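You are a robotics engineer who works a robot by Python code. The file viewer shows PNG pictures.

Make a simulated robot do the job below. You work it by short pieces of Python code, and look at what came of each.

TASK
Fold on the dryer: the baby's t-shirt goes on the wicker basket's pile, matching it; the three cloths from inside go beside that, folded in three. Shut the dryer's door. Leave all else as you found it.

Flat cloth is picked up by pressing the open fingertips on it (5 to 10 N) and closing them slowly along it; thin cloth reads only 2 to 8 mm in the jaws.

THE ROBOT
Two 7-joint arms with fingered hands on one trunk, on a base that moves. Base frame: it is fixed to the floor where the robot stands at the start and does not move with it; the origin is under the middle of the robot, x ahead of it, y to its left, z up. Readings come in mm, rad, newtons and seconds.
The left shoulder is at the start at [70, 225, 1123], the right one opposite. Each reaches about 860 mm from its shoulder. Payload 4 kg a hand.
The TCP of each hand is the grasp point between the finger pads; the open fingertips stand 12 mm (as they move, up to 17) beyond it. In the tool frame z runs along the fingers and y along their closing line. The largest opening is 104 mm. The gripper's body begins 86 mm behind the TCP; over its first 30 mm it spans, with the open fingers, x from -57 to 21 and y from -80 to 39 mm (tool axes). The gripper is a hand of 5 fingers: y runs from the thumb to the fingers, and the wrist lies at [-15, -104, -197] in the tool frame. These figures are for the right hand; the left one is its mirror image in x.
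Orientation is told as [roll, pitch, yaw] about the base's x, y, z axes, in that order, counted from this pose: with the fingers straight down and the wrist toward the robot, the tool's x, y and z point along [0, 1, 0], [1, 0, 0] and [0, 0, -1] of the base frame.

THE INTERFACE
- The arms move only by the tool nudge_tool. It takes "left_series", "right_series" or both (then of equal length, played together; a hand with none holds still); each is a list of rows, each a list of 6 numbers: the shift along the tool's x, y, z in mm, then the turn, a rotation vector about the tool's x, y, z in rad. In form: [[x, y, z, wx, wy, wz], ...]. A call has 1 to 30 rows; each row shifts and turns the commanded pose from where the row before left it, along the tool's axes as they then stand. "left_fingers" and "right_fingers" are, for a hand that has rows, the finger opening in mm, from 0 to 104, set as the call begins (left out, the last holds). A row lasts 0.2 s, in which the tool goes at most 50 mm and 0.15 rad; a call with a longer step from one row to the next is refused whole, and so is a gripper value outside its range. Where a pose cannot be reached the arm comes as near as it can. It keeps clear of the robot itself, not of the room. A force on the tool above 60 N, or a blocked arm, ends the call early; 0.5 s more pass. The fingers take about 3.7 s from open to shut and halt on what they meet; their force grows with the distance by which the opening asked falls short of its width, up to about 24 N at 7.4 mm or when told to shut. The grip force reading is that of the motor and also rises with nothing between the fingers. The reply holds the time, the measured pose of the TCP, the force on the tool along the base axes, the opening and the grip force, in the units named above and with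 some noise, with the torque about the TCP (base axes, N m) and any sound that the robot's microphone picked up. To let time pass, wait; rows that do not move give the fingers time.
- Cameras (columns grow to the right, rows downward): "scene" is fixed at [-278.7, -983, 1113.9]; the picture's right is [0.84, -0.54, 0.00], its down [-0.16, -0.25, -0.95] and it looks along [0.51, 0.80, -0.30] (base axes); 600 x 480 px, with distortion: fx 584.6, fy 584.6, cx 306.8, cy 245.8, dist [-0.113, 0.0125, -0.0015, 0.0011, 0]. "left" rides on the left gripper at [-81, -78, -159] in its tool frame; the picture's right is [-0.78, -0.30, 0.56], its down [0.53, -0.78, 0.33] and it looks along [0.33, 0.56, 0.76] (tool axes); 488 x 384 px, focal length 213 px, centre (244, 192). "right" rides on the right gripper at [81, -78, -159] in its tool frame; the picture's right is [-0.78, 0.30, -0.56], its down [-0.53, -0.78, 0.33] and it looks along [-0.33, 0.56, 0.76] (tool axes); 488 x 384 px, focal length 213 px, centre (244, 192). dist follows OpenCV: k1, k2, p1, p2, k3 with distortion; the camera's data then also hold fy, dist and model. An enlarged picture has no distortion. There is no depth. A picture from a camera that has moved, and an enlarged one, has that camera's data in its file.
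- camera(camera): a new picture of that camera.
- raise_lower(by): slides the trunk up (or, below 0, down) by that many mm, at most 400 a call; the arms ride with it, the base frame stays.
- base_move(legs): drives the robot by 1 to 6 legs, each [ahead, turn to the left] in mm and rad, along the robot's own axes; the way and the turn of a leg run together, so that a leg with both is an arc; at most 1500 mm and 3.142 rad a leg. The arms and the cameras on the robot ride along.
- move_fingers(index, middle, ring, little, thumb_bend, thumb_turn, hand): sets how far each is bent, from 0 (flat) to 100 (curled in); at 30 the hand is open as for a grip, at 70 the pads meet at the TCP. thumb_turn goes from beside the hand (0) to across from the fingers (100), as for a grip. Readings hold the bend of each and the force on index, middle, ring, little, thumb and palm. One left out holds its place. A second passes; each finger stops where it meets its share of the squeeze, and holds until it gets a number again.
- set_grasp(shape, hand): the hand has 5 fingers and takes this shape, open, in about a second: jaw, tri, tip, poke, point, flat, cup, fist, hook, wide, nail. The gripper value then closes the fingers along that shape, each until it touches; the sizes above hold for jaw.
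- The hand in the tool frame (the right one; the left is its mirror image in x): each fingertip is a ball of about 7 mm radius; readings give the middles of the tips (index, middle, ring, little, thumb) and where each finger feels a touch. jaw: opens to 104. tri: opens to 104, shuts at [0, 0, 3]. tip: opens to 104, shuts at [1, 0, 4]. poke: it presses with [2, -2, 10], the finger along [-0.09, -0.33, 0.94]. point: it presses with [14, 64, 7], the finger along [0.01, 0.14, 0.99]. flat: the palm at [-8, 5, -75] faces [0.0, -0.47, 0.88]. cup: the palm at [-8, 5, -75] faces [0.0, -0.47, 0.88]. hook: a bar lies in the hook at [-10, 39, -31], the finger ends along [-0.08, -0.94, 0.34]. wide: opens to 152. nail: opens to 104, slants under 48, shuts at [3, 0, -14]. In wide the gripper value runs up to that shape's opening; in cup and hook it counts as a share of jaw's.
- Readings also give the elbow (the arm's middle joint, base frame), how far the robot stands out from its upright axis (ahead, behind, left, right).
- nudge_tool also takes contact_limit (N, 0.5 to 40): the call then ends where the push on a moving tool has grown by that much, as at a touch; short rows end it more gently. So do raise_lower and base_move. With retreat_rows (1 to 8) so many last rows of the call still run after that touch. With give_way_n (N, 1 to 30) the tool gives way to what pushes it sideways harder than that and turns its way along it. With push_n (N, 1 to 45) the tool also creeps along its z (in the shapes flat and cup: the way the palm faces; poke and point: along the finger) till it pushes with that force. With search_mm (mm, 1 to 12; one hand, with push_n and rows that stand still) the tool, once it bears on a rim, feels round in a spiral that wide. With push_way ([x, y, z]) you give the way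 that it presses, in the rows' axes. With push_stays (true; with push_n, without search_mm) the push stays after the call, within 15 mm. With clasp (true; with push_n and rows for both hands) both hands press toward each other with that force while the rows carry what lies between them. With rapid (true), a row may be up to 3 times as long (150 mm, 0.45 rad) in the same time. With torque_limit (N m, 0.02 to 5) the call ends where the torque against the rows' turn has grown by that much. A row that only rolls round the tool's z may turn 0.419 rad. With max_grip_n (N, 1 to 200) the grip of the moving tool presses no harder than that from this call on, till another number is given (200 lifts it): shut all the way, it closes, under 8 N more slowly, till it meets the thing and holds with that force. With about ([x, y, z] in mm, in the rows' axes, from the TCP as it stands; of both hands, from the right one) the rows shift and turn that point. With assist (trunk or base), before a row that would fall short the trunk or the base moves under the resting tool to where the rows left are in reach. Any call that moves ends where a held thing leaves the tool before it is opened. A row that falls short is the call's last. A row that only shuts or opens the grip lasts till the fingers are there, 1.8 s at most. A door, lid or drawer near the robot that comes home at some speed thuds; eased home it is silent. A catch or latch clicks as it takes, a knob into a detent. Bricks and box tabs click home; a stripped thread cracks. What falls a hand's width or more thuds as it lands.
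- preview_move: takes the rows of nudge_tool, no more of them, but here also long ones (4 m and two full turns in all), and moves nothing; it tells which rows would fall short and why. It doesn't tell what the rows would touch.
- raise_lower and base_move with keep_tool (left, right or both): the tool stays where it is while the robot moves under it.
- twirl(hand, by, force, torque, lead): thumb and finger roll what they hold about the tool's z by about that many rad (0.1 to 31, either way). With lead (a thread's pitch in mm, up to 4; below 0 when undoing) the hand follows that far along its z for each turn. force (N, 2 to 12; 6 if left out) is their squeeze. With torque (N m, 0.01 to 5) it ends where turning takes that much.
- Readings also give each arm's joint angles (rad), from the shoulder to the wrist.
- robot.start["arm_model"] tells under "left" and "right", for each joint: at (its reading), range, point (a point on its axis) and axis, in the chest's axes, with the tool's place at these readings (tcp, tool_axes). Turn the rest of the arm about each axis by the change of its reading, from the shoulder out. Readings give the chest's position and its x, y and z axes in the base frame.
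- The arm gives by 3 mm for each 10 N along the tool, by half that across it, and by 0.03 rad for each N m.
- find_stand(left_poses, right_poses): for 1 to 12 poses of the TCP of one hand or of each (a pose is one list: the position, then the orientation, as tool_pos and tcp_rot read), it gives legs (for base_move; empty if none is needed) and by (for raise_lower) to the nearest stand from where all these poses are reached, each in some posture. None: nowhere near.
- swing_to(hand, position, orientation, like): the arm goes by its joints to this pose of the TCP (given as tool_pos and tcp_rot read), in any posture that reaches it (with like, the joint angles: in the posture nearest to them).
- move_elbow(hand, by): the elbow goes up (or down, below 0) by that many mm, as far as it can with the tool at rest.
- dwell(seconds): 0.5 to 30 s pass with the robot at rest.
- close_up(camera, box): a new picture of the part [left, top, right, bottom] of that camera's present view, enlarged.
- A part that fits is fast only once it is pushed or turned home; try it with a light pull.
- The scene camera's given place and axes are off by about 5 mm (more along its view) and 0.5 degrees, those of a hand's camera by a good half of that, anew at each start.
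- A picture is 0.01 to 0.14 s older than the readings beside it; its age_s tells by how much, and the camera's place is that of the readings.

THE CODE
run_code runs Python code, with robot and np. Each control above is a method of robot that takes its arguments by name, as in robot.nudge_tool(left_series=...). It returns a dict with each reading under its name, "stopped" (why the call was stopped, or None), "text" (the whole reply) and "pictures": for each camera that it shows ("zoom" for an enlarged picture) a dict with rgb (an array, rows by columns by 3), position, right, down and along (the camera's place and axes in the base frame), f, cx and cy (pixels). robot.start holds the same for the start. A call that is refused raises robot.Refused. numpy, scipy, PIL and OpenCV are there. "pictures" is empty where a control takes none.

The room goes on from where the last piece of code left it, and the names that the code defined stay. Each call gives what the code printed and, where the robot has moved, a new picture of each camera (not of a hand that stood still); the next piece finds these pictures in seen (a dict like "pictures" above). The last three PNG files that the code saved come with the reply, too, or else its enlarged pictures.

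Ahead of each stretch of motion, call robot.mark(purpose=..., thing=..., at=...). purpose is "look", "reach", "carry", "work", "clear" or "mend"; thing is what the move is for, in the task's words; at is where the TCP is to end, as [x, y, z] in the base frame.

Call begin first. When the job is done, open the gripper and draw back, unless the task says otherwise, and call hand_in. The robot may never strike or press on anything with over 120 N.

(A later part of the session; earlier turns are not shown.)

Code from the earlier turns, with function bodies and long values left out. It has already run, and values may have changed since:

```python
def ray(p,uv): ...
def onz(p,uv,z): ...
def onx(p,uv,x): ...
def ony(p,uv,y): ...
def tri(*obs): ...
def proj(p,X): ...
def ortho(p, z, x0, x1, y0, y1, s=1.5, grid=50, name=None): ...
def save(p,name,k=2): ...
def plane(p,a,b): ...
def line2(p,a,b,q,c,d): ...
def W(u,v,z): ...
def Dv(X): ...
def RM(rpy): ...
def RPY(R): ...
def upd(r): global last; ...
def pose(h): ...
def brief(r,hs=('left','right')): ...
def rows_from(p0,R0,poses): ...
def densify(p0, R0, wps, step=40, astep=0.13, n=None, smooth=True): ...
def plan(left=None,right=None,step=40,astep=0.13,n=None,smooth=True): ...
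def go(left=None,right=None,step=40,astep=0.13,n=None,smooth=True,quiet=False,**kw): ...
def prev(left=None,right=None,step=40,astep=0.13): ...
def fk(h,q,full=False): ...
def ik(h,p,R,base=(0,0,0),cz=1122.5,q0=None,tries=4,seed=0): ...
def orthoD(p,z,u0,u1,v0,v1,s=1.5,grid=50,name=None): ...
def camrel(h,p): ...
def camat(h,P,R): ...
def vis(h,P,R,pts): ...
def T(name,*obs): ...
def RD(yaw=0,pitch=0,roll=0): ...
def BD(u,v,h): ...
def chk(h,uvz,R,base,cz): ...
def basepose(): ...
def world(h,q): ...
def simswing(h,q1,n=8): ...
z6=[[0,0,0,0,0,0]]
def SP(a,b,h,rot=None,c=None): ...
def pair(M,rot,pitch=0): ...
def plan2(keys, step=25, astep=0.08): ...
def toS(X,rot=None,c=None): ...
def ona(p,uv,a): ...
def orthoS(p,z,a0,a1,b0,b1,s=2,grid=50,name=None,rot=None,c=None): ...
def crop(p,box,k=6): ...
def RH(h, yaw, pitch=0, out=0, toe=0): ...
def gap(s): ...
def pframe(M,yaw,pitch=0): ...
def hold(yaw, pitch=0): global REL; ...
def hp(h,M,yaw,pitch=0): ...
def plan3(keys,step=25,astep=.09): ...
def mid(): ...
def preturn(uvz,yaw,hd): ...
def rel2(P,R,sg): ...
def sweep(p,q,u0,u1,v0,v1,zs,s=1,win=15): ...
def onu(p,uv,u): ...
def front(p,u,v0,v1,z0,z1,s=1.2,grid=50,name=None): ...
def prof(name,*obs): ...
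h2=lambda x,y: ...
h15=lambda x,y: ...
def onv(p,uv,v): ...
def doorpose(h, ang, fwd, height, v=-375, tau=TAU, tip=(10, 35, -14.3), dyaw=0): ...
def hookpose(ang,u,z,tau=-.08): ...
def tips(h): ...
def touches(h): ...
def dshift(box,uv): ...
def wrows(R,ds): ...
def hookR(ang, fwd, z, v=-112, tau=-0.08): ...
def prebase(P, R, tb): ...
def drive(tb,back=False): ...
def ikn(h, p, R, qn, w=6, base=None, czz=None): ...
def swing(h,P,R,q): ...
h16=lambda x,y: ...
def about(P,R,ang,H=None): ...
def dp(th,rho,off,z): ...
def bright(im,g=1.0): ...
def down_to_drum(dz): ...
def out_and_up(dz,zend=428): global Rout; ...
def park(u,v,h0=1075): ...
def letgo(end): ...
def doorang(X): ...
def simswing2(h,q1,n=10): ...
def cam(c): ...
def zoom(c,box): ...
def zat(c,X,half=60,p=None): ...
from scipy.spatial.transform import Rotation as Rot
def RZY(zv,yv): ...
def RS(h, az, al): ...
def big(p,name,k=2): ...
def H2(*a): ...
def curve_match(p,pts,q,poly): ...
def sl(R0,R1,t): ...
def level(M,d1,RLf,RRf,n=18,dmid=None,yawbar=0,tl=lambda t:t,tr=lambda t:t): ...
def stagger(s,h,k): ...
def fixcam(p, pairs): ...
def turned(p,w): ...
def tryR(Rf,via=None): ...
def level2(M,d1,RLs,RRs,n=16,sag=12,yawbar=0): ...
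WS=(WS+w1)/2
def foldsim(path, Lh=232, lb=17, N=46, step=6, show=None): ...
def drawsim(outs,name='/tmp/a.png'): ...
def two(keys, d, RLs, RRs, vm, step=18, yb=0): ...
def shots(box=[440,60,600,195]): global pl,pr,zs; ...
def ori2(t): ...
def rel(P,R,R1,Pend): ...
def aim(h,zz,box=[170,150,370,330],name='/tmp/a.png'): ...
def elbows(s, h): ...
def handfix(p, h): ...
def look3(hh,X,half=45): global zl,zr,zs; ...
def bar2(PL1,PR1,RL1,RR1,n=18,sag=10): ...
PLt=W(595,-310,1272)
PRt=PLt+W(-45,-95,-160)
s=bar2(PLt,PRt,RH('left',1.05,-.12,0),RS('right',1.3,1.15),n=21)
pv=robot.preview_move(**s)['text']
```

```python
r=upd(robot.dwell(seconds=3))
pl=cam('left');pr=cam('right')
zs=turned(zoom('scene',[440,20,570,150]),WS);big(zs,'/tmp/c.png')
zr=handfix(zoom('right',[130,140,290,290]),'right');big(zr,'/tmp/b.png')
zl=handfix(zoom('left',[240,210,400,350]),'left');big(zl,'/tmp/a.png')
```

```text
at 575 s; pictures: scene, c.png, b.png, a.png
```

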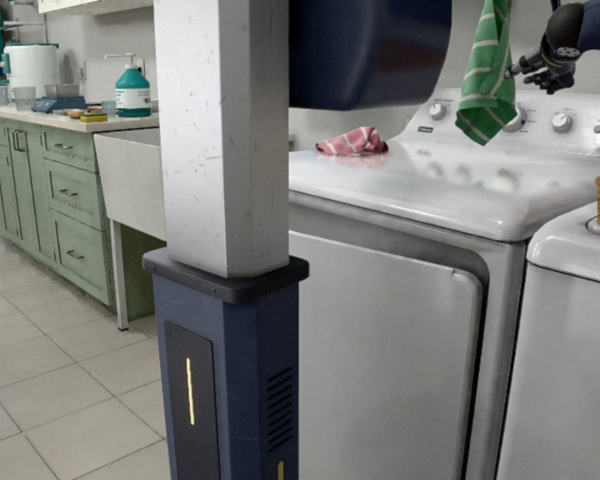

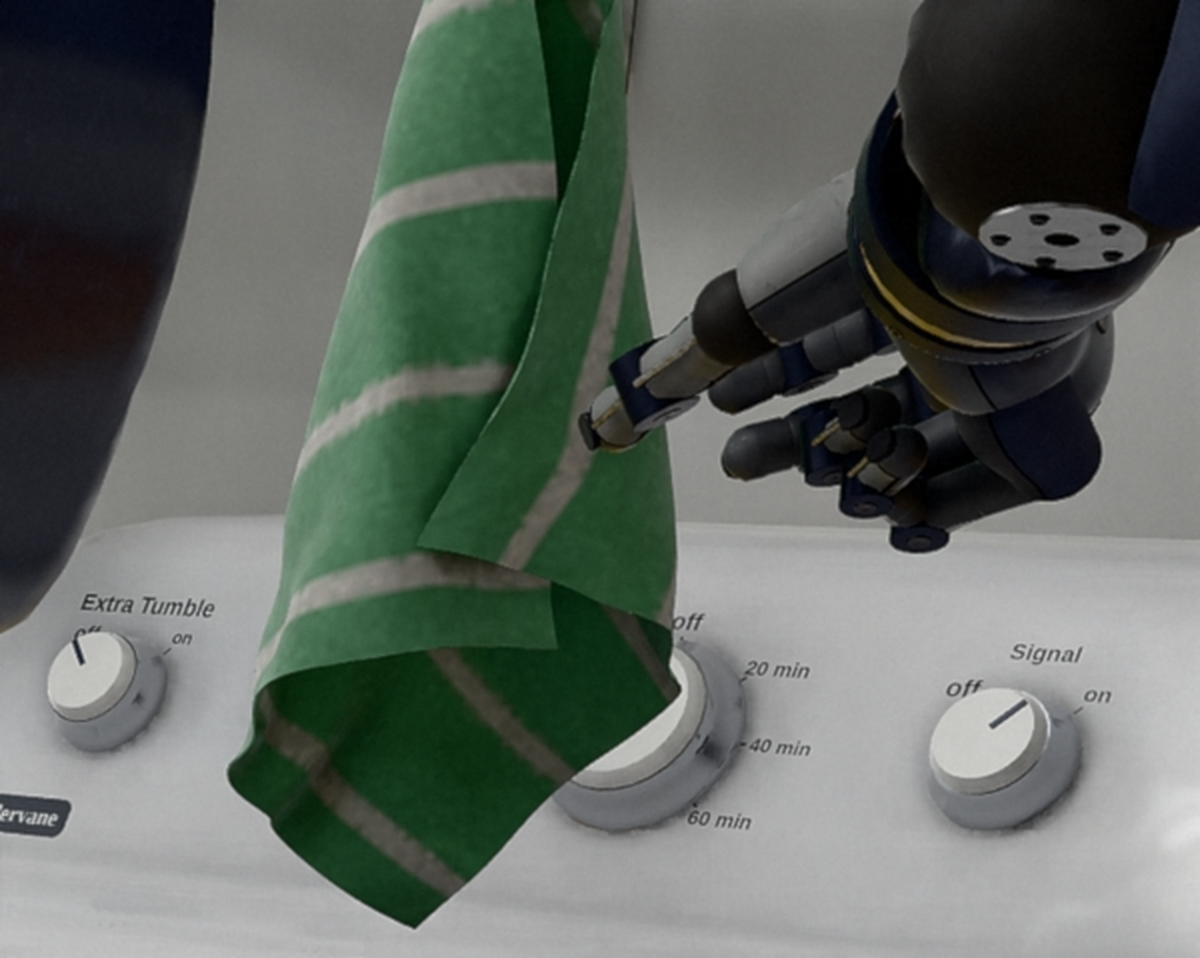

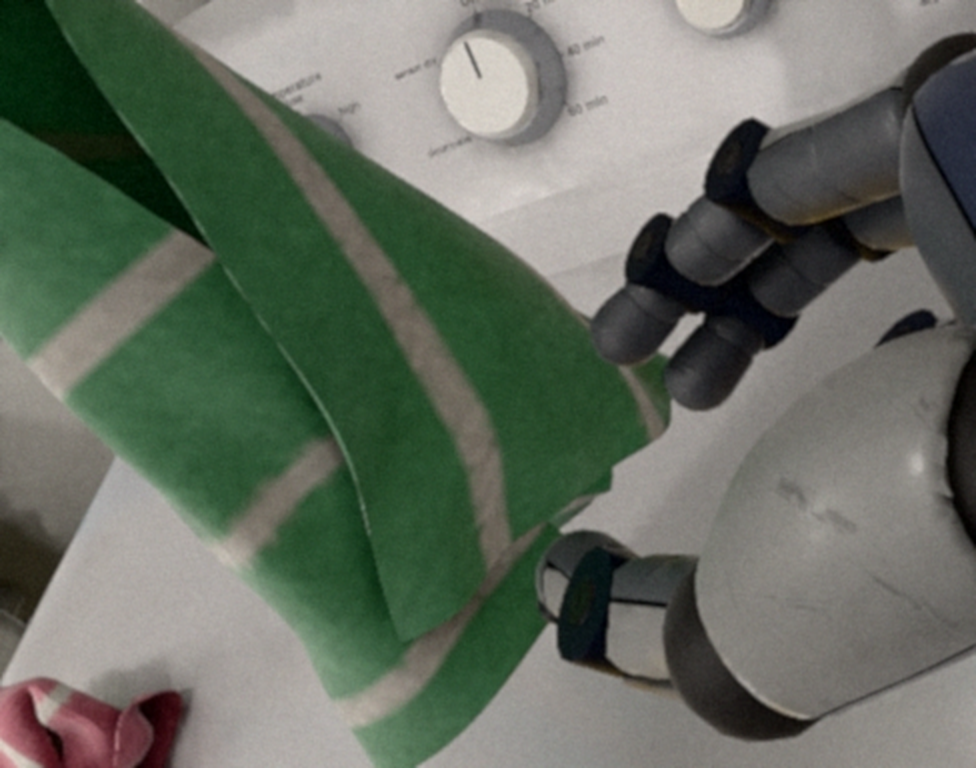

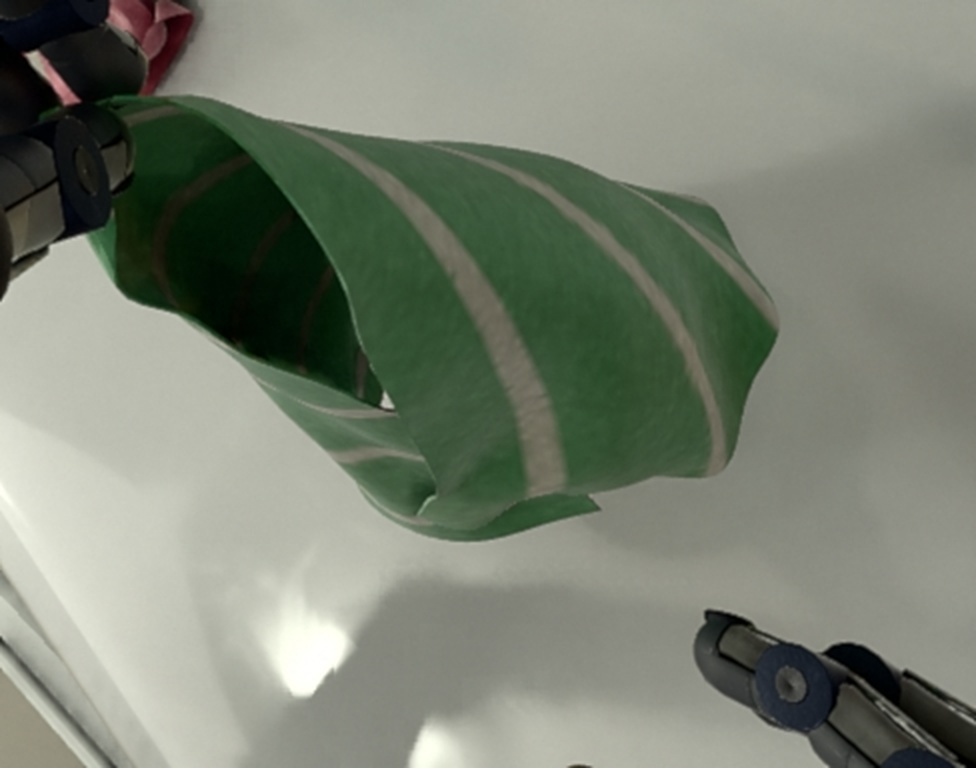

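```python
A=T('A',(zs,H2(418,546)),(zr,H2(402,641)),(zl,H2(420,515)))
C=T('C',(zs,H2(556,648)),(zl,H2(600,511)));print(proj(zr,C)*2)
T('A stripe end',(zs,H2(511,566)),(zr,H2(498,560)),(zl,H2(546,494)))
T('A stripe2 end',(zs,H2(668,617)),(zr,H2(656,436)),(zl,H2(716,474)))
print('OA edge');curve_match(zs,[(460,470),(500,400),(530,320),(550,240),(570,170),(590,80)],zl,[(420,515),(435,495),(430,465),(398,410),(360,345),(345,290),(310,225),(260,160),(200,112)])
print('OA edge r');curve_match(zs,[(460,470),(500,400),(530,320),(550,240),(570,170),(590,80)],zr,[(402,641),(378,570),(360,490),(325,415),(265,325),(215,255),(150,155),(80,60),(48,0)])
print('CB edge');curve_match(zs,[(520,646),(480,646),(430,649),(380,656),(330,666),(290,676)],zl,[(600,511),(540,527),(480,541),(440,539),(400,525),(370,503),(355,483)])
print('OC edge');curve_match(zs,[(556,180),(548,90),(540,20)],zr,[(215,255),(175,226),(100,178),(0,120)])
print(tips('right'),tips('left'))
```

```text
A D [ 545.2 -328.9 1078.7] [6.0, 4.2, 3.8]
C D [ 575.9 -357.  1053.1] [4.2, 4.2]
[[594.985 528.42 ]]
A stripe end D [ 567.2 -346.1 1071.6] [4.6, 6.5, 3.6]
A stripe2 end D [ 599.4 -374.9 1058.5] [5.2, 3.9, 3.9]
OA edge
(460, 470) [ 558.2 -335.2 1098.9] [3.3, 3.3]
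(500, 400) [ 561.9 -342.  1117. ] [4.1, 4.1]
(530, 320) [ 565.4 -347.5 1136.7] [3.1, 3.1]
(550, 240) [ 568.  -351.9 1155.7] [1.0, 1.0]
(570, 170) [ 568.6 -356.3 1172.4] [0.0, 0.0]
(590, 80) [ 581.4 -352.6 1195. ] [0.0, 0.0]
OA edge r
(460, 470) [ 529.2 -352.1 1099.7] [3.1, 3.1]
(500, 400) [ 519.3 -367.8 1116.6] [2.3, 2.3]
(530, 320) [ 508.7 -382.1 1134.3] [0.0, 0.0]
(550, 240) [ 551.4 -362.1 1154.6] [0.1, 0.1]
(570, 170) [ 556.4 -363.  1171.7] [0.0, 0.0]
(590, 80) [ 568.6 -359.6 1194. ] [0.0, 0.0]
CB edge
(520, 646) [ 573.4 -352.6 1052.3] [0.1, 0.1]
(480, 646) [ 564.  -346.  1052.4] [0.0, 0.0]
(430, 649) [ 553.  -337.8 1051.6] [0.1, 0.1]
(380, 656) [ 543.  -328.8 1049.8] [0.1, 0.1]
(330, 666) [ 536.  -318.3 1047. ] [0.1, 0.1]
(290, 676) [ 531.9 -308.8 1044.1] [0.0, 0.0]
OC edge
(556, 180) [ 567.7 -352.7 1170.4] [0.5, 0.5]
(548, 90) [ 567.2 -348.8 1192. ] [0.0, 0.0]
(540, 20) [ 565.6 -345.8 1208.8] [0.3, 0.3]
[[ 573.1 -404.2 1118.1]
 [ 570.8 -411.6 1101.7]
 [ 527.4 -462.3 1111.8]
 [ 523.9 -472.7 1102.8]
 [ 528.2 -397.4 1110.6]] [[ 606.4 -310.5 1269.7]
 [ 591.6 -300.  1269.5]
 [ 567.2 -309.1 1335.3]
 [ 556.6 -305.  1340.5]
 [ 593.2 -315.7 1270.2]]
at 575 s; pictures: none, as the robot has not moved
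```

```python
PL,RL=pose('left')
for yl,pt in [(1.05,.8),(1.6,.8),(2.0,.8),(2.3,.9),(1.6,1.2),(2.0,1.2),(2.3,1.3)]:
    s=plan(left=[(W(600,-300,1285),RH('left',yl,pt,0))],astep=.1)
    s['right_series']=z6*len(s['left_series'])
    print(yl,pt,len(s['left_series']),gap(s).min(),robot.preview_move(left_series=s['left_series'])['text'][:60].replace('\n',' '));elbows(s,'left')
for az,al,z in [(0,1.2,1100),(.4,1.2,1100),(.7,1.2,1100),(.4,1.2,1200),(1.0,1.2,1100)]:
    s=plan(right=[(W(560,-340,z),RS('right',az,al))],astep=.1);print(az,al,z);elbows(s,'right')
```

```text
1.05 0.8 10 150.0 every row is in reach left fingertips at the last pose, as n
left margin 0.13 err 0.0 lowest elbow 1403 end q [ 2.05  0.08 -1.83  0.57  2.17 -1.87  1.48] [ 341. -139. 1403.]
1.6 0.8 11 149.0 every row is in reach left fingertips at the last pose, as n
left margin 0.12 err 0.0 lowest elbow 1425 end q [ 2.14  0.24 -1.88  0.93  2.24 -1.69  2.17] [ 317.  -89. 1425.]
2.0 0.8 14 148.0 every row is in reach left fingertips at the last pose, as n
left margin 0.10 err 0.0 lowest elbow 1430 end q [ 2.19  0.29 -1.9   1.09  2.23 -1.6   2.65] [ 304.  -75. 1437.]
2.3 0.9 16 147.0 every row is in reach left fingertips at the last pose, as n
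left margin 0.06 err 0.1 lowest elbow 1430 end q [ 2.34  0.31 -2.11  1.27  2.38 -1.34  2.94] [ 273.  -68. 1470.]
1.6 1.2 15 149.0 every row is in reach left fingertips at the last pose, as n
left margin 0.13 err 0.0 lowest elbow 1412 end q [ 2.13  0.42 -1.98  1.08  2.57 -1.41  2.05] [ 299.  -31. 1412.]
2.0 1.2 16 148.0 every row is in reach left fingertips at the last pose, as n
left margin 0.12 err 0.0 lowest elbow 1432 end q [ 2.25  0.52 -2.05  1.39  2.45 -1.12  2.56] [ 265.   -6. 1435.]
2.3 1.3 19 148.0 every row is in reach left fingertips at the last pose, as n
left margin 0.06 err 0.1 lowest elbow 1432 end q [ 2.4   0.54 -2.2   1.62  2.38 -0.8   2.94] [ 234.   -2. 1464.]
0 1.2 1100
right margin 0.06 err 1.0 lowest elbow 997 end q [ 0.57 -0.34 -0.87  1.54 -1.18 -1.95  2.4 ] [ 257. -483. 1005.]
0.4 1.2 1100
right margin 0.06 err 0.4 lowest elbow 1024 end q [ 0.77  0.05 -1.14  1.89 -0.61 -1.95  2.49] [ 330. -598. 1024.]
0.7 1.2 1100
right margin 0.06 err 0.1 lowest elbow 1153 end q [ 1.24  0.35 -1.58  2.06 -0.04 -1.79  2.94] [ 404. -688. 1153.]
0.4 1.2 1200
right margin 0.06 err 51.0 lowest elbow 1219 end q [ 1.48  0.25 -1.48  1.94  0.23 -1.95  2.94] [ 425. -654. 1229.]
1.0 1.2 1100
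right margin 0.08 err 0.1 lowest elbow 1184 end q [ 1.33  0.56 -1.66  2.14 -0.   -1.38  2.93] [ 394. -751. 1184.]
at 575 s; pictures: scene
```

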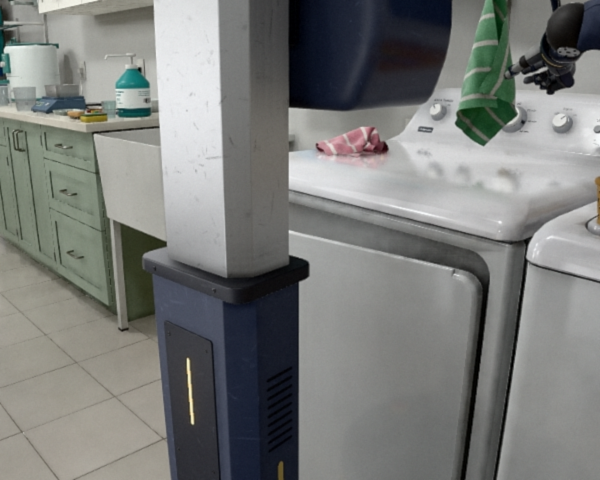

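```python
PLt=W(600,-295,1285)
s=plan(left=[(PLt,RH('left',2.0,.9,0))],astep=.085)
pv=robot.preview_move(**s)['text'];print(pv[:40],len(s['left_series']))
if pv.startswith('every'):
    robot.mark(purpose='mend',thing='green cloth',at=list(PLt))
    r=upd(robot.nudge_tool(**s));brief(r,['left'])
    r=upd(robot.dwell(seconds=3))
    shots([420,0,600,180])
```

```text
every row is in reach
left fingertips at 17
t 578.7 stopped None
left [ 644.  -178.3 1284.9] D [ 599.6 -294.9 1284.9] [0.005 0.897 2.189] F [-2.6, 0.0, 2.1] open 3.4 grip 14.0 ff [0.1, 0.1, 0.0, 0.0, 0.0, 0.0] elb [317.0, 16.0, 1390.0]
at 582 s; pictures: scene, left, c.png, a.png, b.png
```

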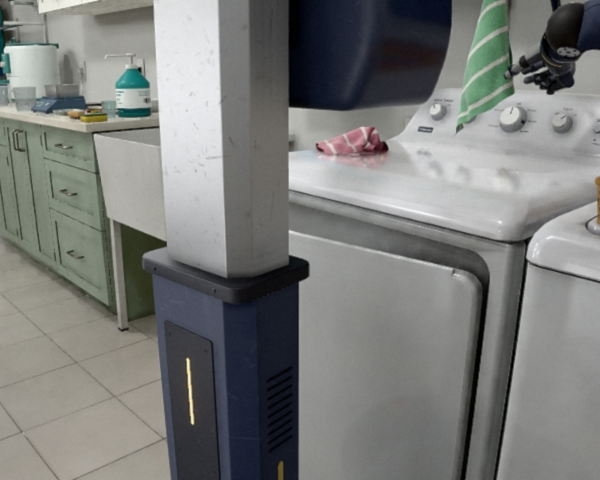

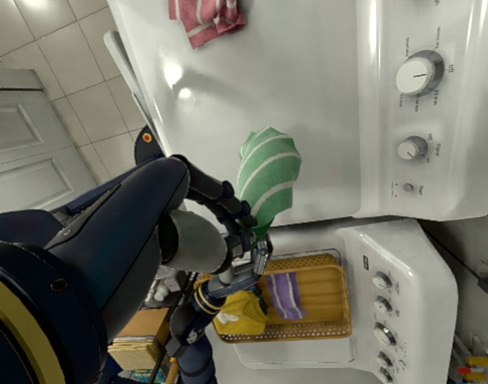

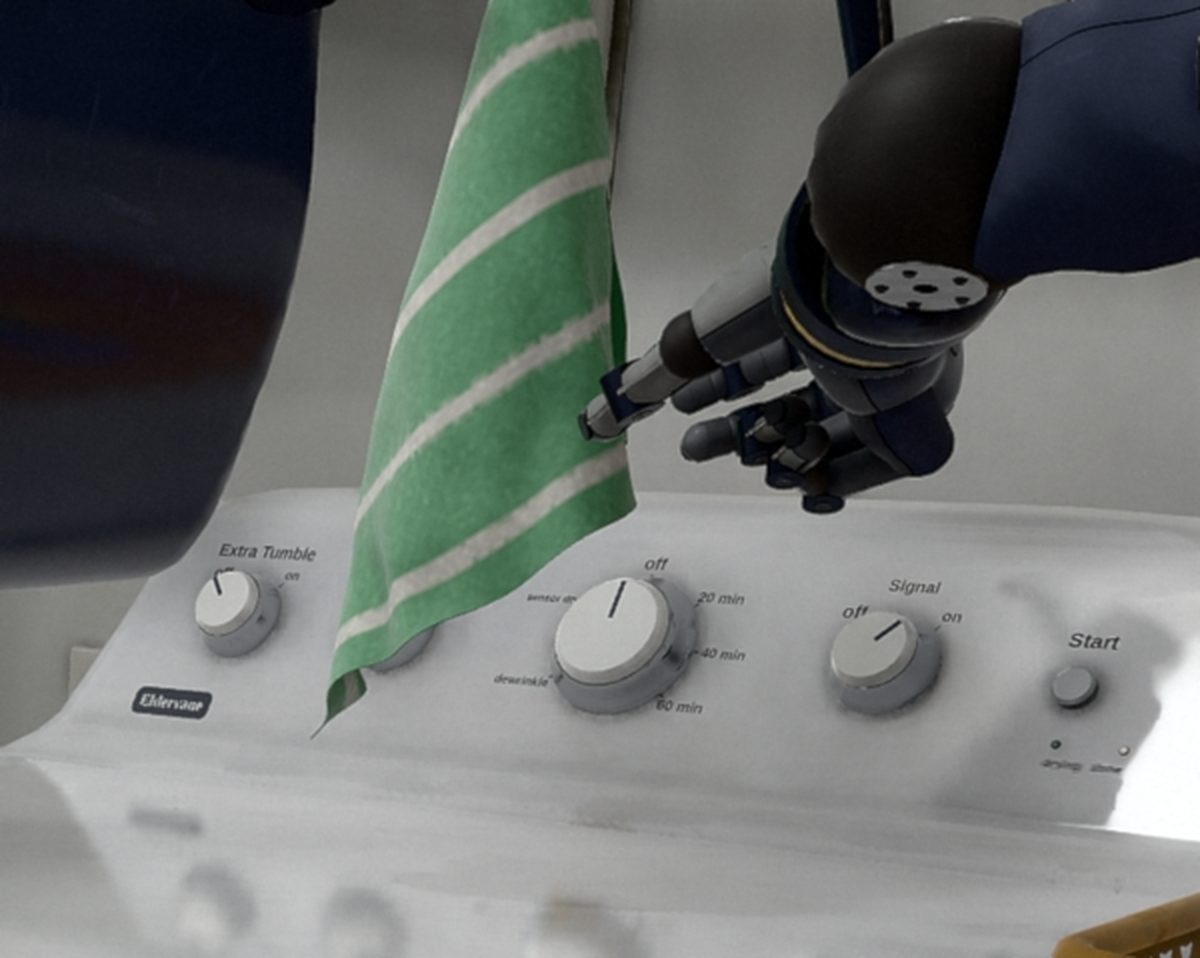

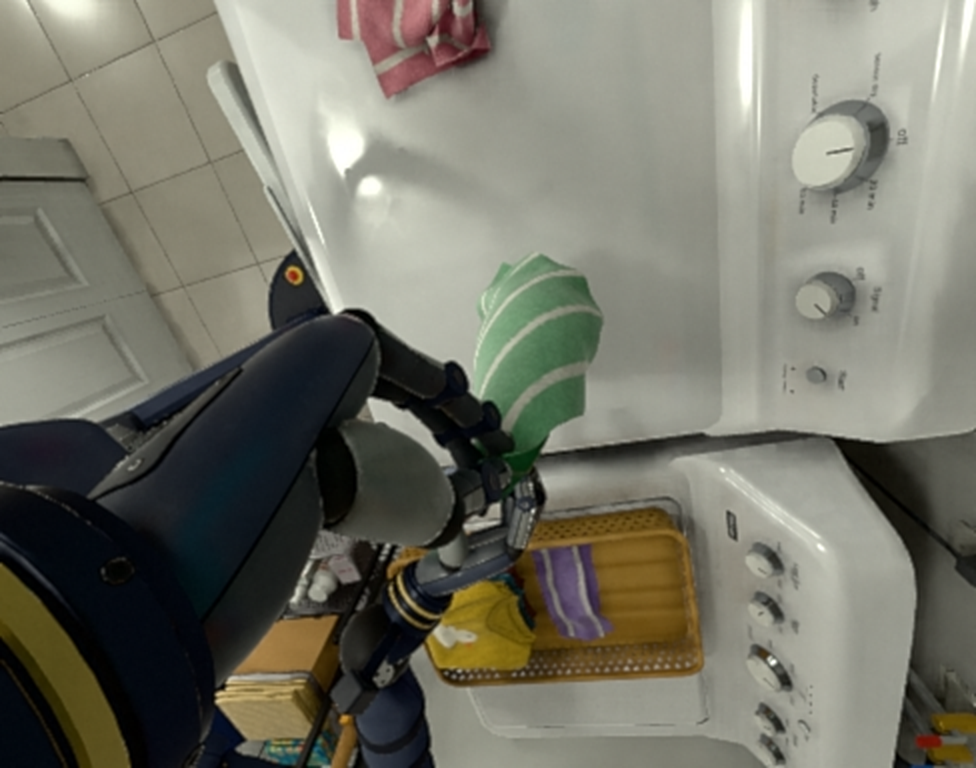

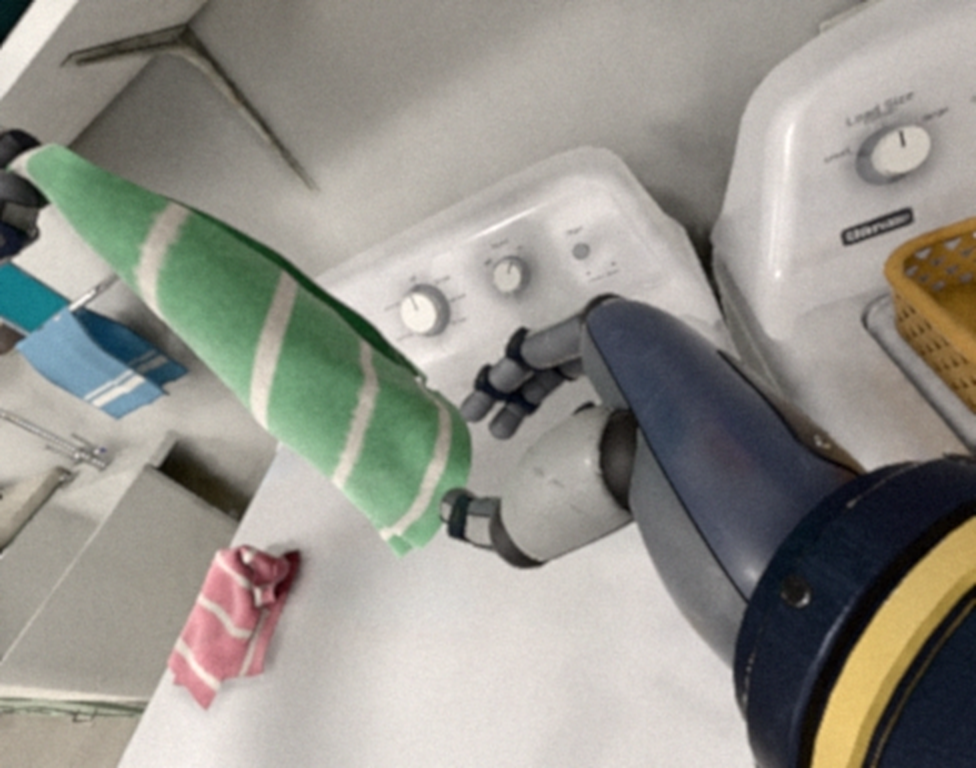

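```python
zs=turned(zoom('scene',[470,30,550,110]),WS);big(zs,'/tmp/c.png')
zr=handfix(zoom('right',[150,140,270,250]),'right');big(zr,'/tmp/b.png')
zl=handfix(zoom('left',[210,150,320,260]),'left');big(zl,'/tmp/a.png')
```

```text
at 582 s; pictures: c.png, b.png, a.png
```

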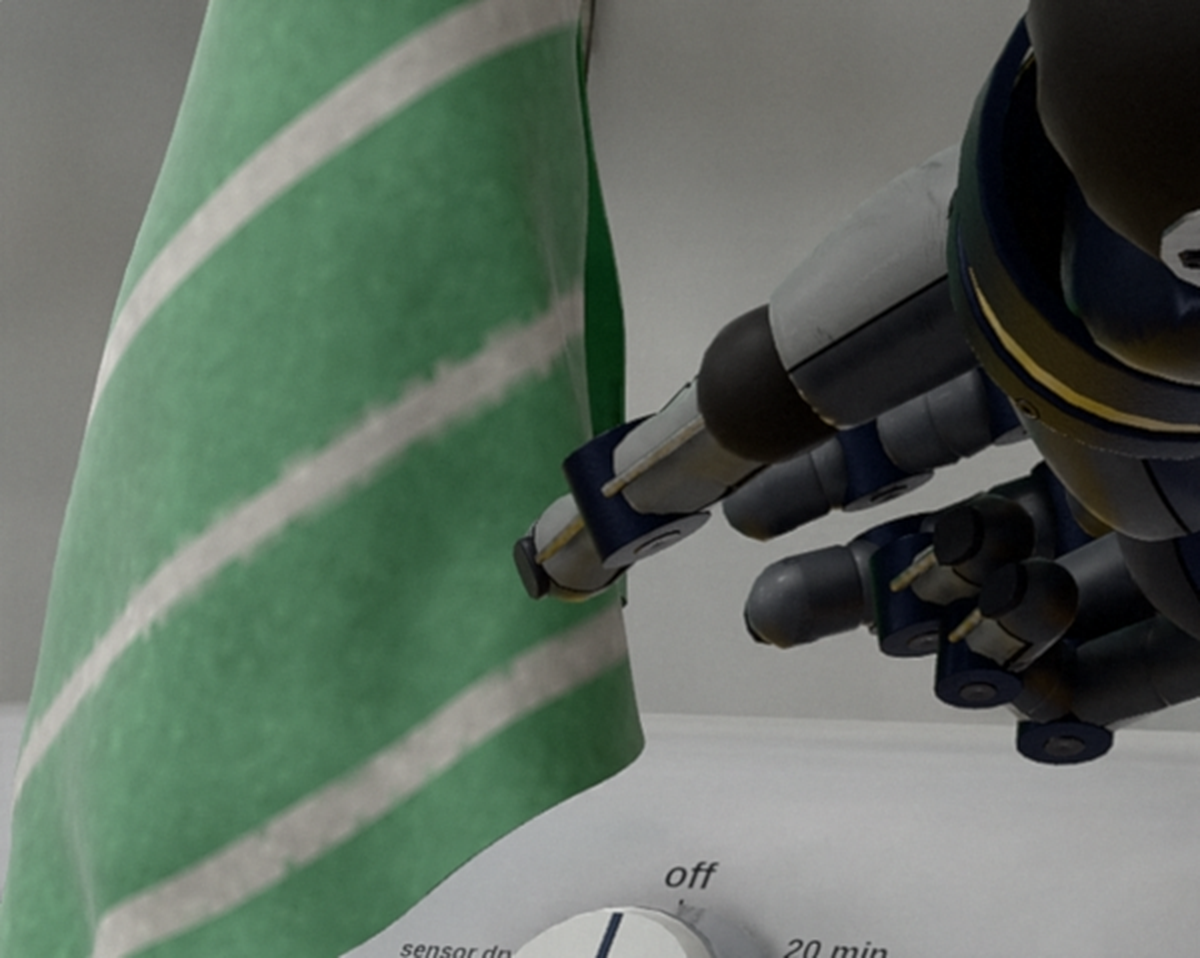

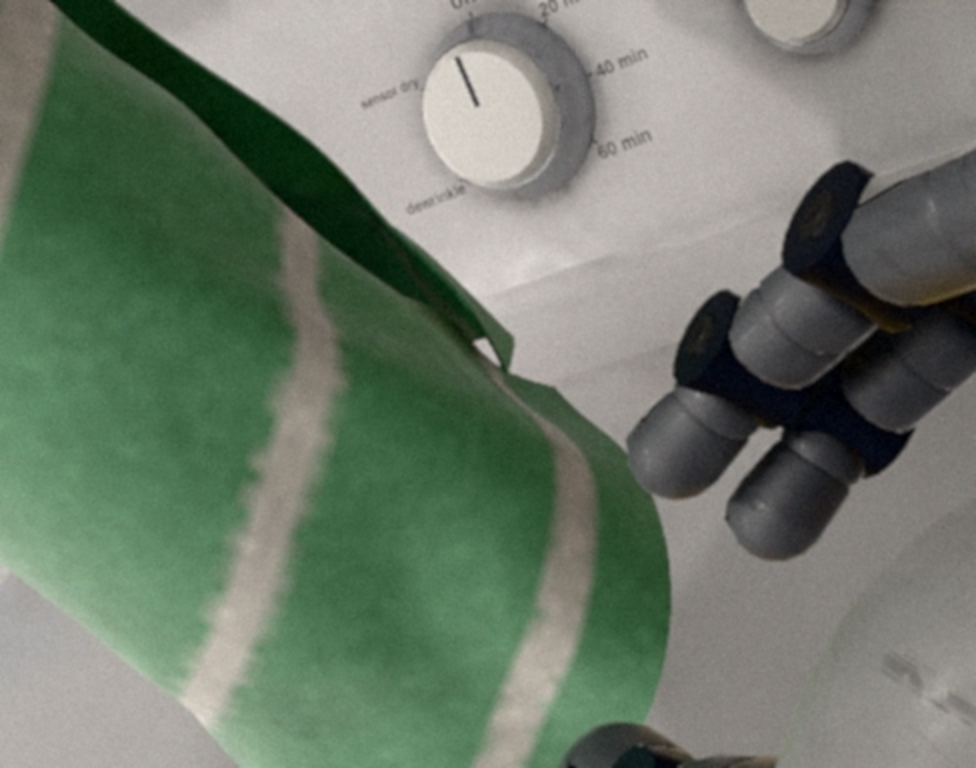

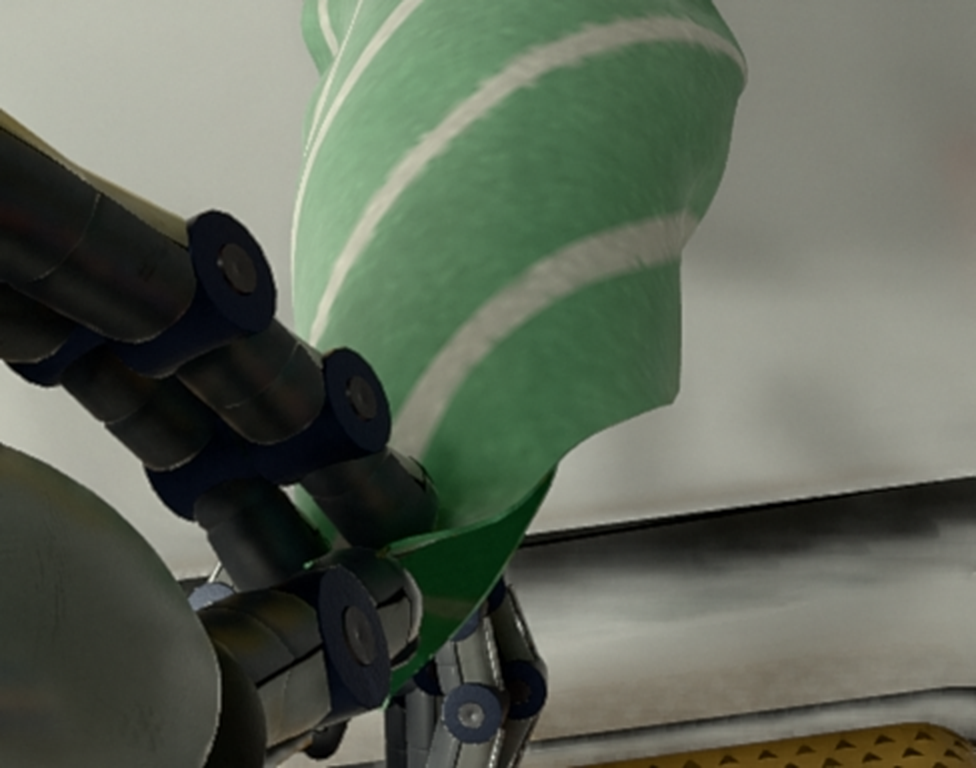

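```python
A=T('A tip',(zs,H2(625,603)),(zr,H2(505,370)));print(proj(zl,A)*2)
print('A edge');curve_match(zs,[(585,100),(595,180),(612,250),(625,340),(625,420)],zr,[(115,0),(200,55),(300,135),(390,225),(470,300),(513,337),(510,368)])
print('C silhouette');curve_match(zs,[(580,20),(583,150),(584,300),(590,420),(622,620),(643,740)],zr,[(50,0),(185,105),(280,205),(410,298),(470,340),(505,375),(555,388),(630,460),(668,560)])
print(Dv(zr['position']),Dv(zl['position']),Dv(zs['position']))
print('A stripe end from left cam', [Dv(onz(zl,H2(676,402),z)).round() for z in (1070,1085,1100)])
print('A edge from left cam', [[Dv(onz(zl,H2(*p),z)).round() for z in (1085,1100)] for p in [(600,430),(560,460)]])
```

```text
A tip D [ 621.2 -356.2 1102.4] [2.0, 2.0]
[[565.682 347.695]]
A edge
(585, 100) [ 641.4 -331.4 1183.4] [0.1, 0.1]
(595, 180) [ 644.4 -333.1 1170.6] [0.1, 0.1]
(612, 250) [ 638.4 -340.7 1158.9] [0.0, 0.0]
(625, 340) [ 630.6 -348.8 1144.2] [0.0, 0.0]
(625, 420) [ 628.8 -351.1 1131.3] [0.0, 0.0]
C silhouette
(580, 20) [ 617.9 -341.7 1194.3] [0.1, 0.1]
(583, 150) [ 621.9 -342.2 1174.3] [0.1, 0.1]
(584, 300) [ 614.5 -349.2 1150.1] [0.1, 0.1]
(590, 420) [ 618.5 -350.2 1131.2] [0.0, 0.0]
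(622, 620) [ 618.3 -359.6 1099.2] [0.1, 0.1]
(643, 740) [ 612.4 -368.2 1080.1] [0.4, 0.4]
[ 442.254 -494.092 1248.657] [ 645.757 -193.385 1444.48 ] [-456.593 -914.049 1113.9  ]
A stripe end from left cam [array([ 645., -394., 1070.]), array([ 646., -386., 1085.]), array([ 646., -378., 1100.])]
A edge from left cam [[array([ 624., -391., 1085.]), array([ 625., -382., 1100.])], [array([ 612., -398., 1085.]), array([ 613., -389., 1100.])]]
at 582 s; pictures: none, as the robot has not moved
```

```python
Pt=W(640,-378,1172)
s=plan(right=[(W(600,-410,1150),RS('right',1.33,1.2)),(Pt,RS('right',1.38,1.25))],step=22,astep=.08)
s2=dict(s);s2['left_series']=z6*len(s['right_series'])
pv=robot.preview_move(**s)['text'];print(pv[:40],gap(s2));elbows(s,'right')
if pv.startswith('every') and gap(s2).min()>10:
    robot.mark(purpose='reach',thing='green cloth',at=list(Pt))
    r=upd(robot.nudge_tool(**s,right_fingers=24));brief(r,['right']);print(tips('right'))
    look3('right',W(635,-345,1155),48)
```

```text
every row is in reach
right fingertips a [179. 169. 159. 147. 134. 122.]
right margin 0.29 err 0.0 lowest elbow 1229 end q [ 1.52  0.81 -1.61  1.86  0.36 -0.49  2.6 ] [ 361. -823. 1242.]
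t 583.7 stopped None
right [ 698.8 -252.8 1172.5] D [ 639.6 -378.3 1172.5] [ 1.243 -0.002 -0.009] F [2.7, -0.9, 4.0] open 22.1 grip 0.0 ff [0.0, 0.0, 0.0, 0.0, 0.0, 0.0] elb [509.0, -742.0, 1241.0]
[[ 658.7 -374.7 1179.9]
 [ 658.6 -381.5 1162.4]
 [ 621.1 -436.3 1167. ]
 [ 618.2 -445.8 1157.8]
 [ 620.2 -371.3 1171.7]]
at 584 s; pictures: scene, right, c.png, b.png, a.png
```

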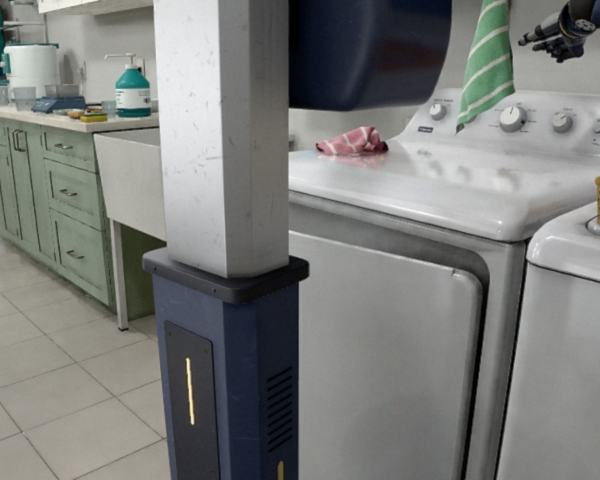

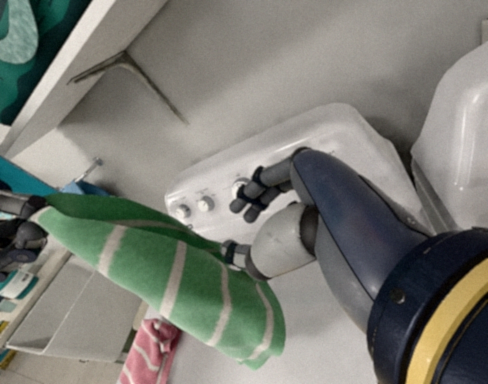

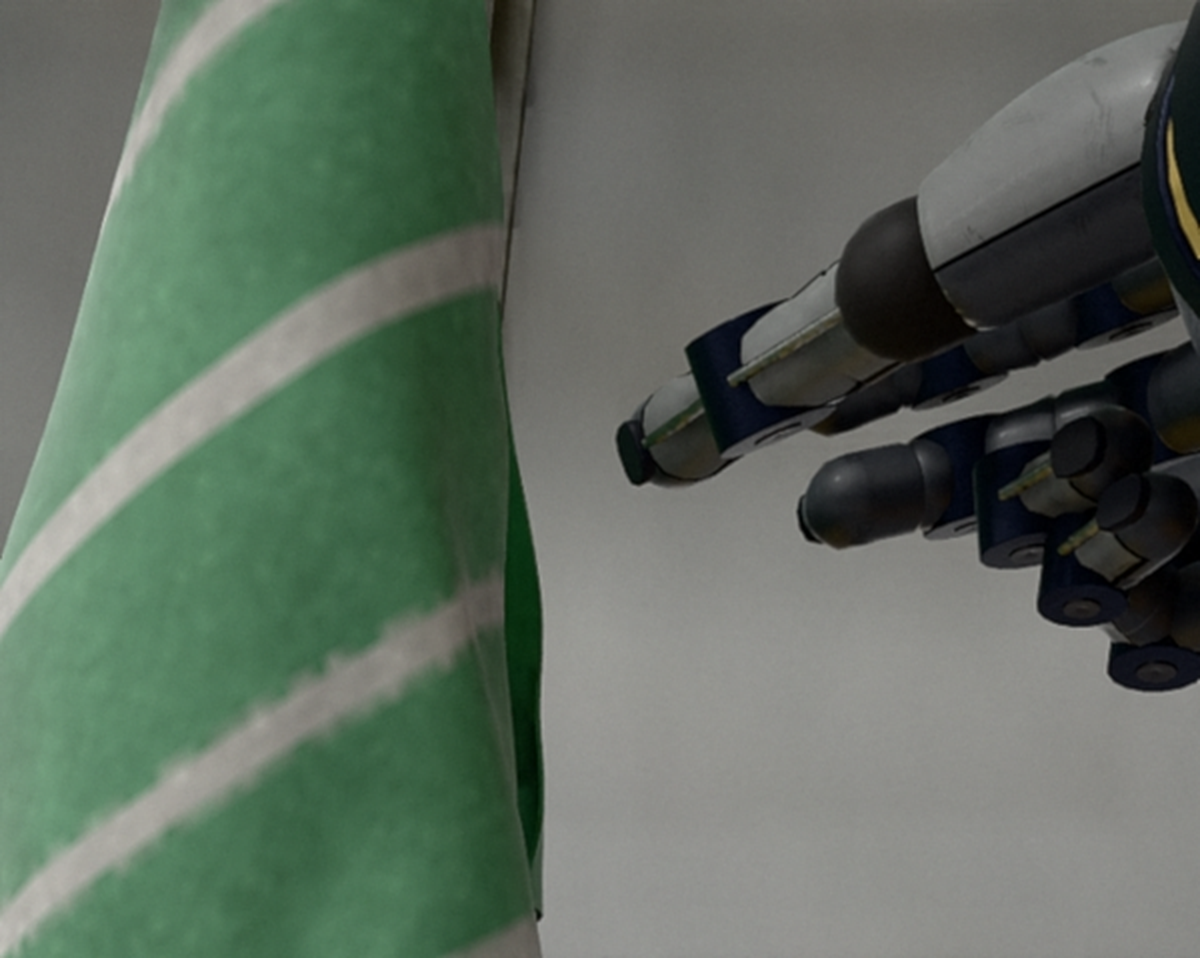

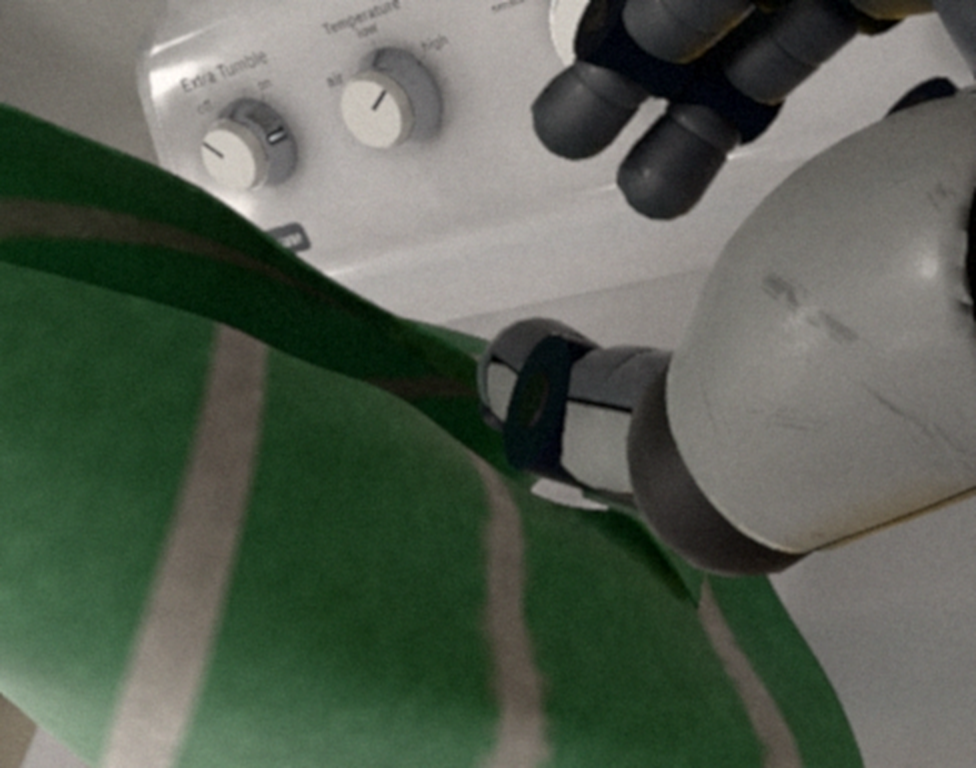

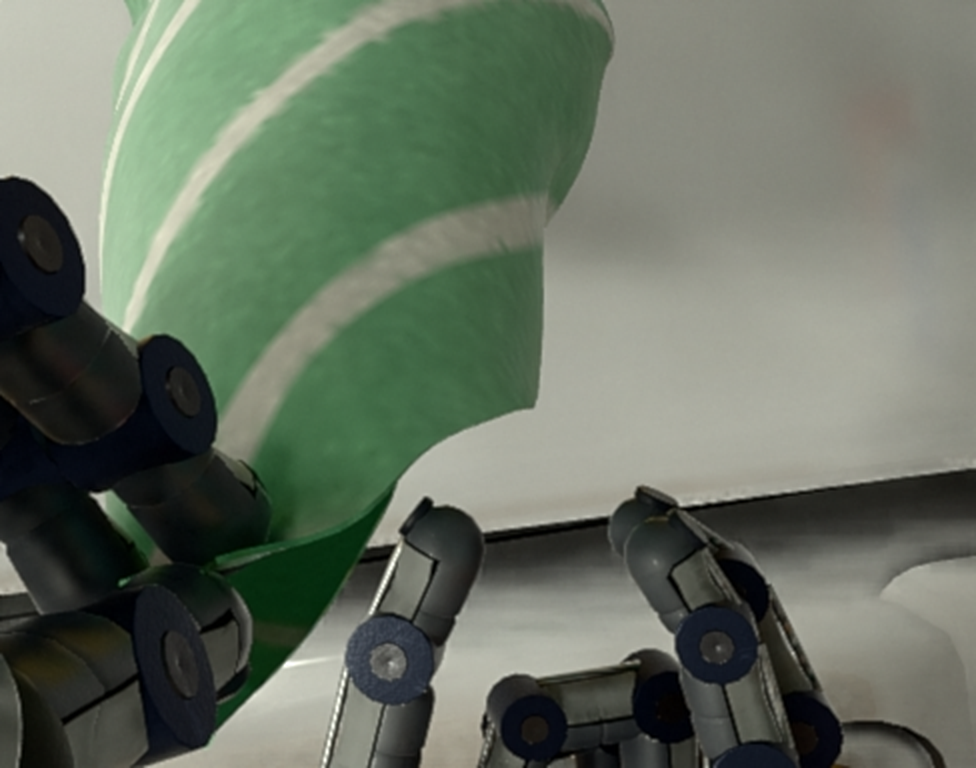

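```python
print('thumb',tips('right')[4]);T('thumb',(zs,H2(678,445)),(zl,H2(450,538)),(zr,H2(535,372)))
T('index',(zl,H2(660,552)),(zr,H2(577,112)))
edgeR=[(0,105),(100,140),(200,188),(300,255),(400,318),(450,345),(480,365)]
print('A edge L-R');curve_match(zl,[(430,445),(460,428),(490,417),(520,408),(536,405)],zr,edgeR)
print('A edge S-R');curve_match(zs,[(503,350),(520,480),(540,600),(542,700)],zr,edgeR)
print('C edge S-R');curve_match(zs,[(497,120),(503,230),(503,290),(505,450),(503,590)],zr,[(0,262),(215,322),(268,347),(365,381),(470,450),(520,478)])
T('A tip',(zs,H2(538,915)),(zr,H2(698,605)))
```

```text
thumb [ 620.2 -371.3 1171.7]
thumb D [ 624.  -368.9 1169.9] [2.3, 1.6, 1.4]
index D [ 662.1 -372.8 1176.9] [1.1, 1.1]
A edge L-R
(430, 445) [ 626.8 -351.2 1165.1] [2.9, 2.9]
(460, 428) [ 630.8 -348.9 1162.5] [0.8, 0.8]
(490, 417) [ 636.5 -338.4 1178.7] [0.0, 0.0]
(520, 408) [ 642.1 -327.5 1197.4] [0.0, 0.0]
(536, 405) [ 644.8 -320.3 1210.6] [0.0, 0.0]
A edge S-R
(503, 350) [ 639.1 -333.2 1186.9] [0.0, 0.0]
(520, 480) [ 637.1 -339.3 1167.6] [0.0, 0.0]
(540, 600) [ 639.1 -341.5 1150.9] [2.0, 2.0]
(542, 700) [ 648.2 -334.5 1138.4] [6.4, 6.4]
C edge S-R
(497, 120) [ 612.7 -342.4 1218. ] [0.1, 0.1]
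(503, 230) [ 616.4 -343.3 1202.6] [0.0, 0.0]
(503, 290) [ 617.6 -343.6 1194.1] [0.0, 0.0]
(505, 450) [ 620.7 -344.9 1171.2] [0.0, 0.0]
(503, 590) [ 620.3 -347.1 1150.9] [0.0, 0.0]
A tip D [ 615.6 -358.6 1103.9] [2.0, 2.0]
at 584 s; pictures: none, as the robot has not moved
```

```python
R=RS('right',1.38,1.25);Pt=W(639,-351,1116)
s=plan(right=[(W(642,-362,1190),R),(W(644,-346,1191),R),(W(647,-333,1183),R),(W(645,-337,1152),R),(W(641,-347,1125),R),(Pt,R)],step=10,astep=.08)
s2=dict(s);s2['left_series']=z6*len(s['right_series'])
pv=robot.preview_move(**s)['text'];print(pv[:40],gap(s2));elbows(s,'right')
if pv.startswith('every') and gap(s2).min()>10:
    r=upd(robot.nudge_tool(right_series=s['right_series']+z6*4));brief(r,['right']);print(tips('right'))
    look3('right',W(635,-345,1118),48)
```

```text
every row is in reach
right fingertips a [112. 103.  94.  87.  83.  83.  89.  96. 104. 113. 122. 131. 140.]
right margin 0.22 err 0.0 lowest elbow 1212 end q [ 1.41  0.72 -1.65  1.81  0.1  -0.51  2.79] [ 374. -800. 1212.]
t 587.4 stopped None
right [ 693.3 -225.9 1115. ] D [ 639.2 -350.9 1115. ] [ 1.255  0.002 -0.002] F [2.3, -0.3, 3.5] open 22.1 grip 0.1 ff [0.1, 0.0, 0.0, 0.0, 0.0, 0.0] elb [511.0, -718.0, 1182.0]
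[[ 658.3 -347.2 1122.4]
 [ 658.2 -353.8 1104.8]
 [ 621.1 -408.9 1108.8]
 [ 618.2 -418.3 1099.5]
 [ 619.8 -343.9 1114.3]]
at 587 s; pictures: scene, right, c.png, b.png, a.png
```

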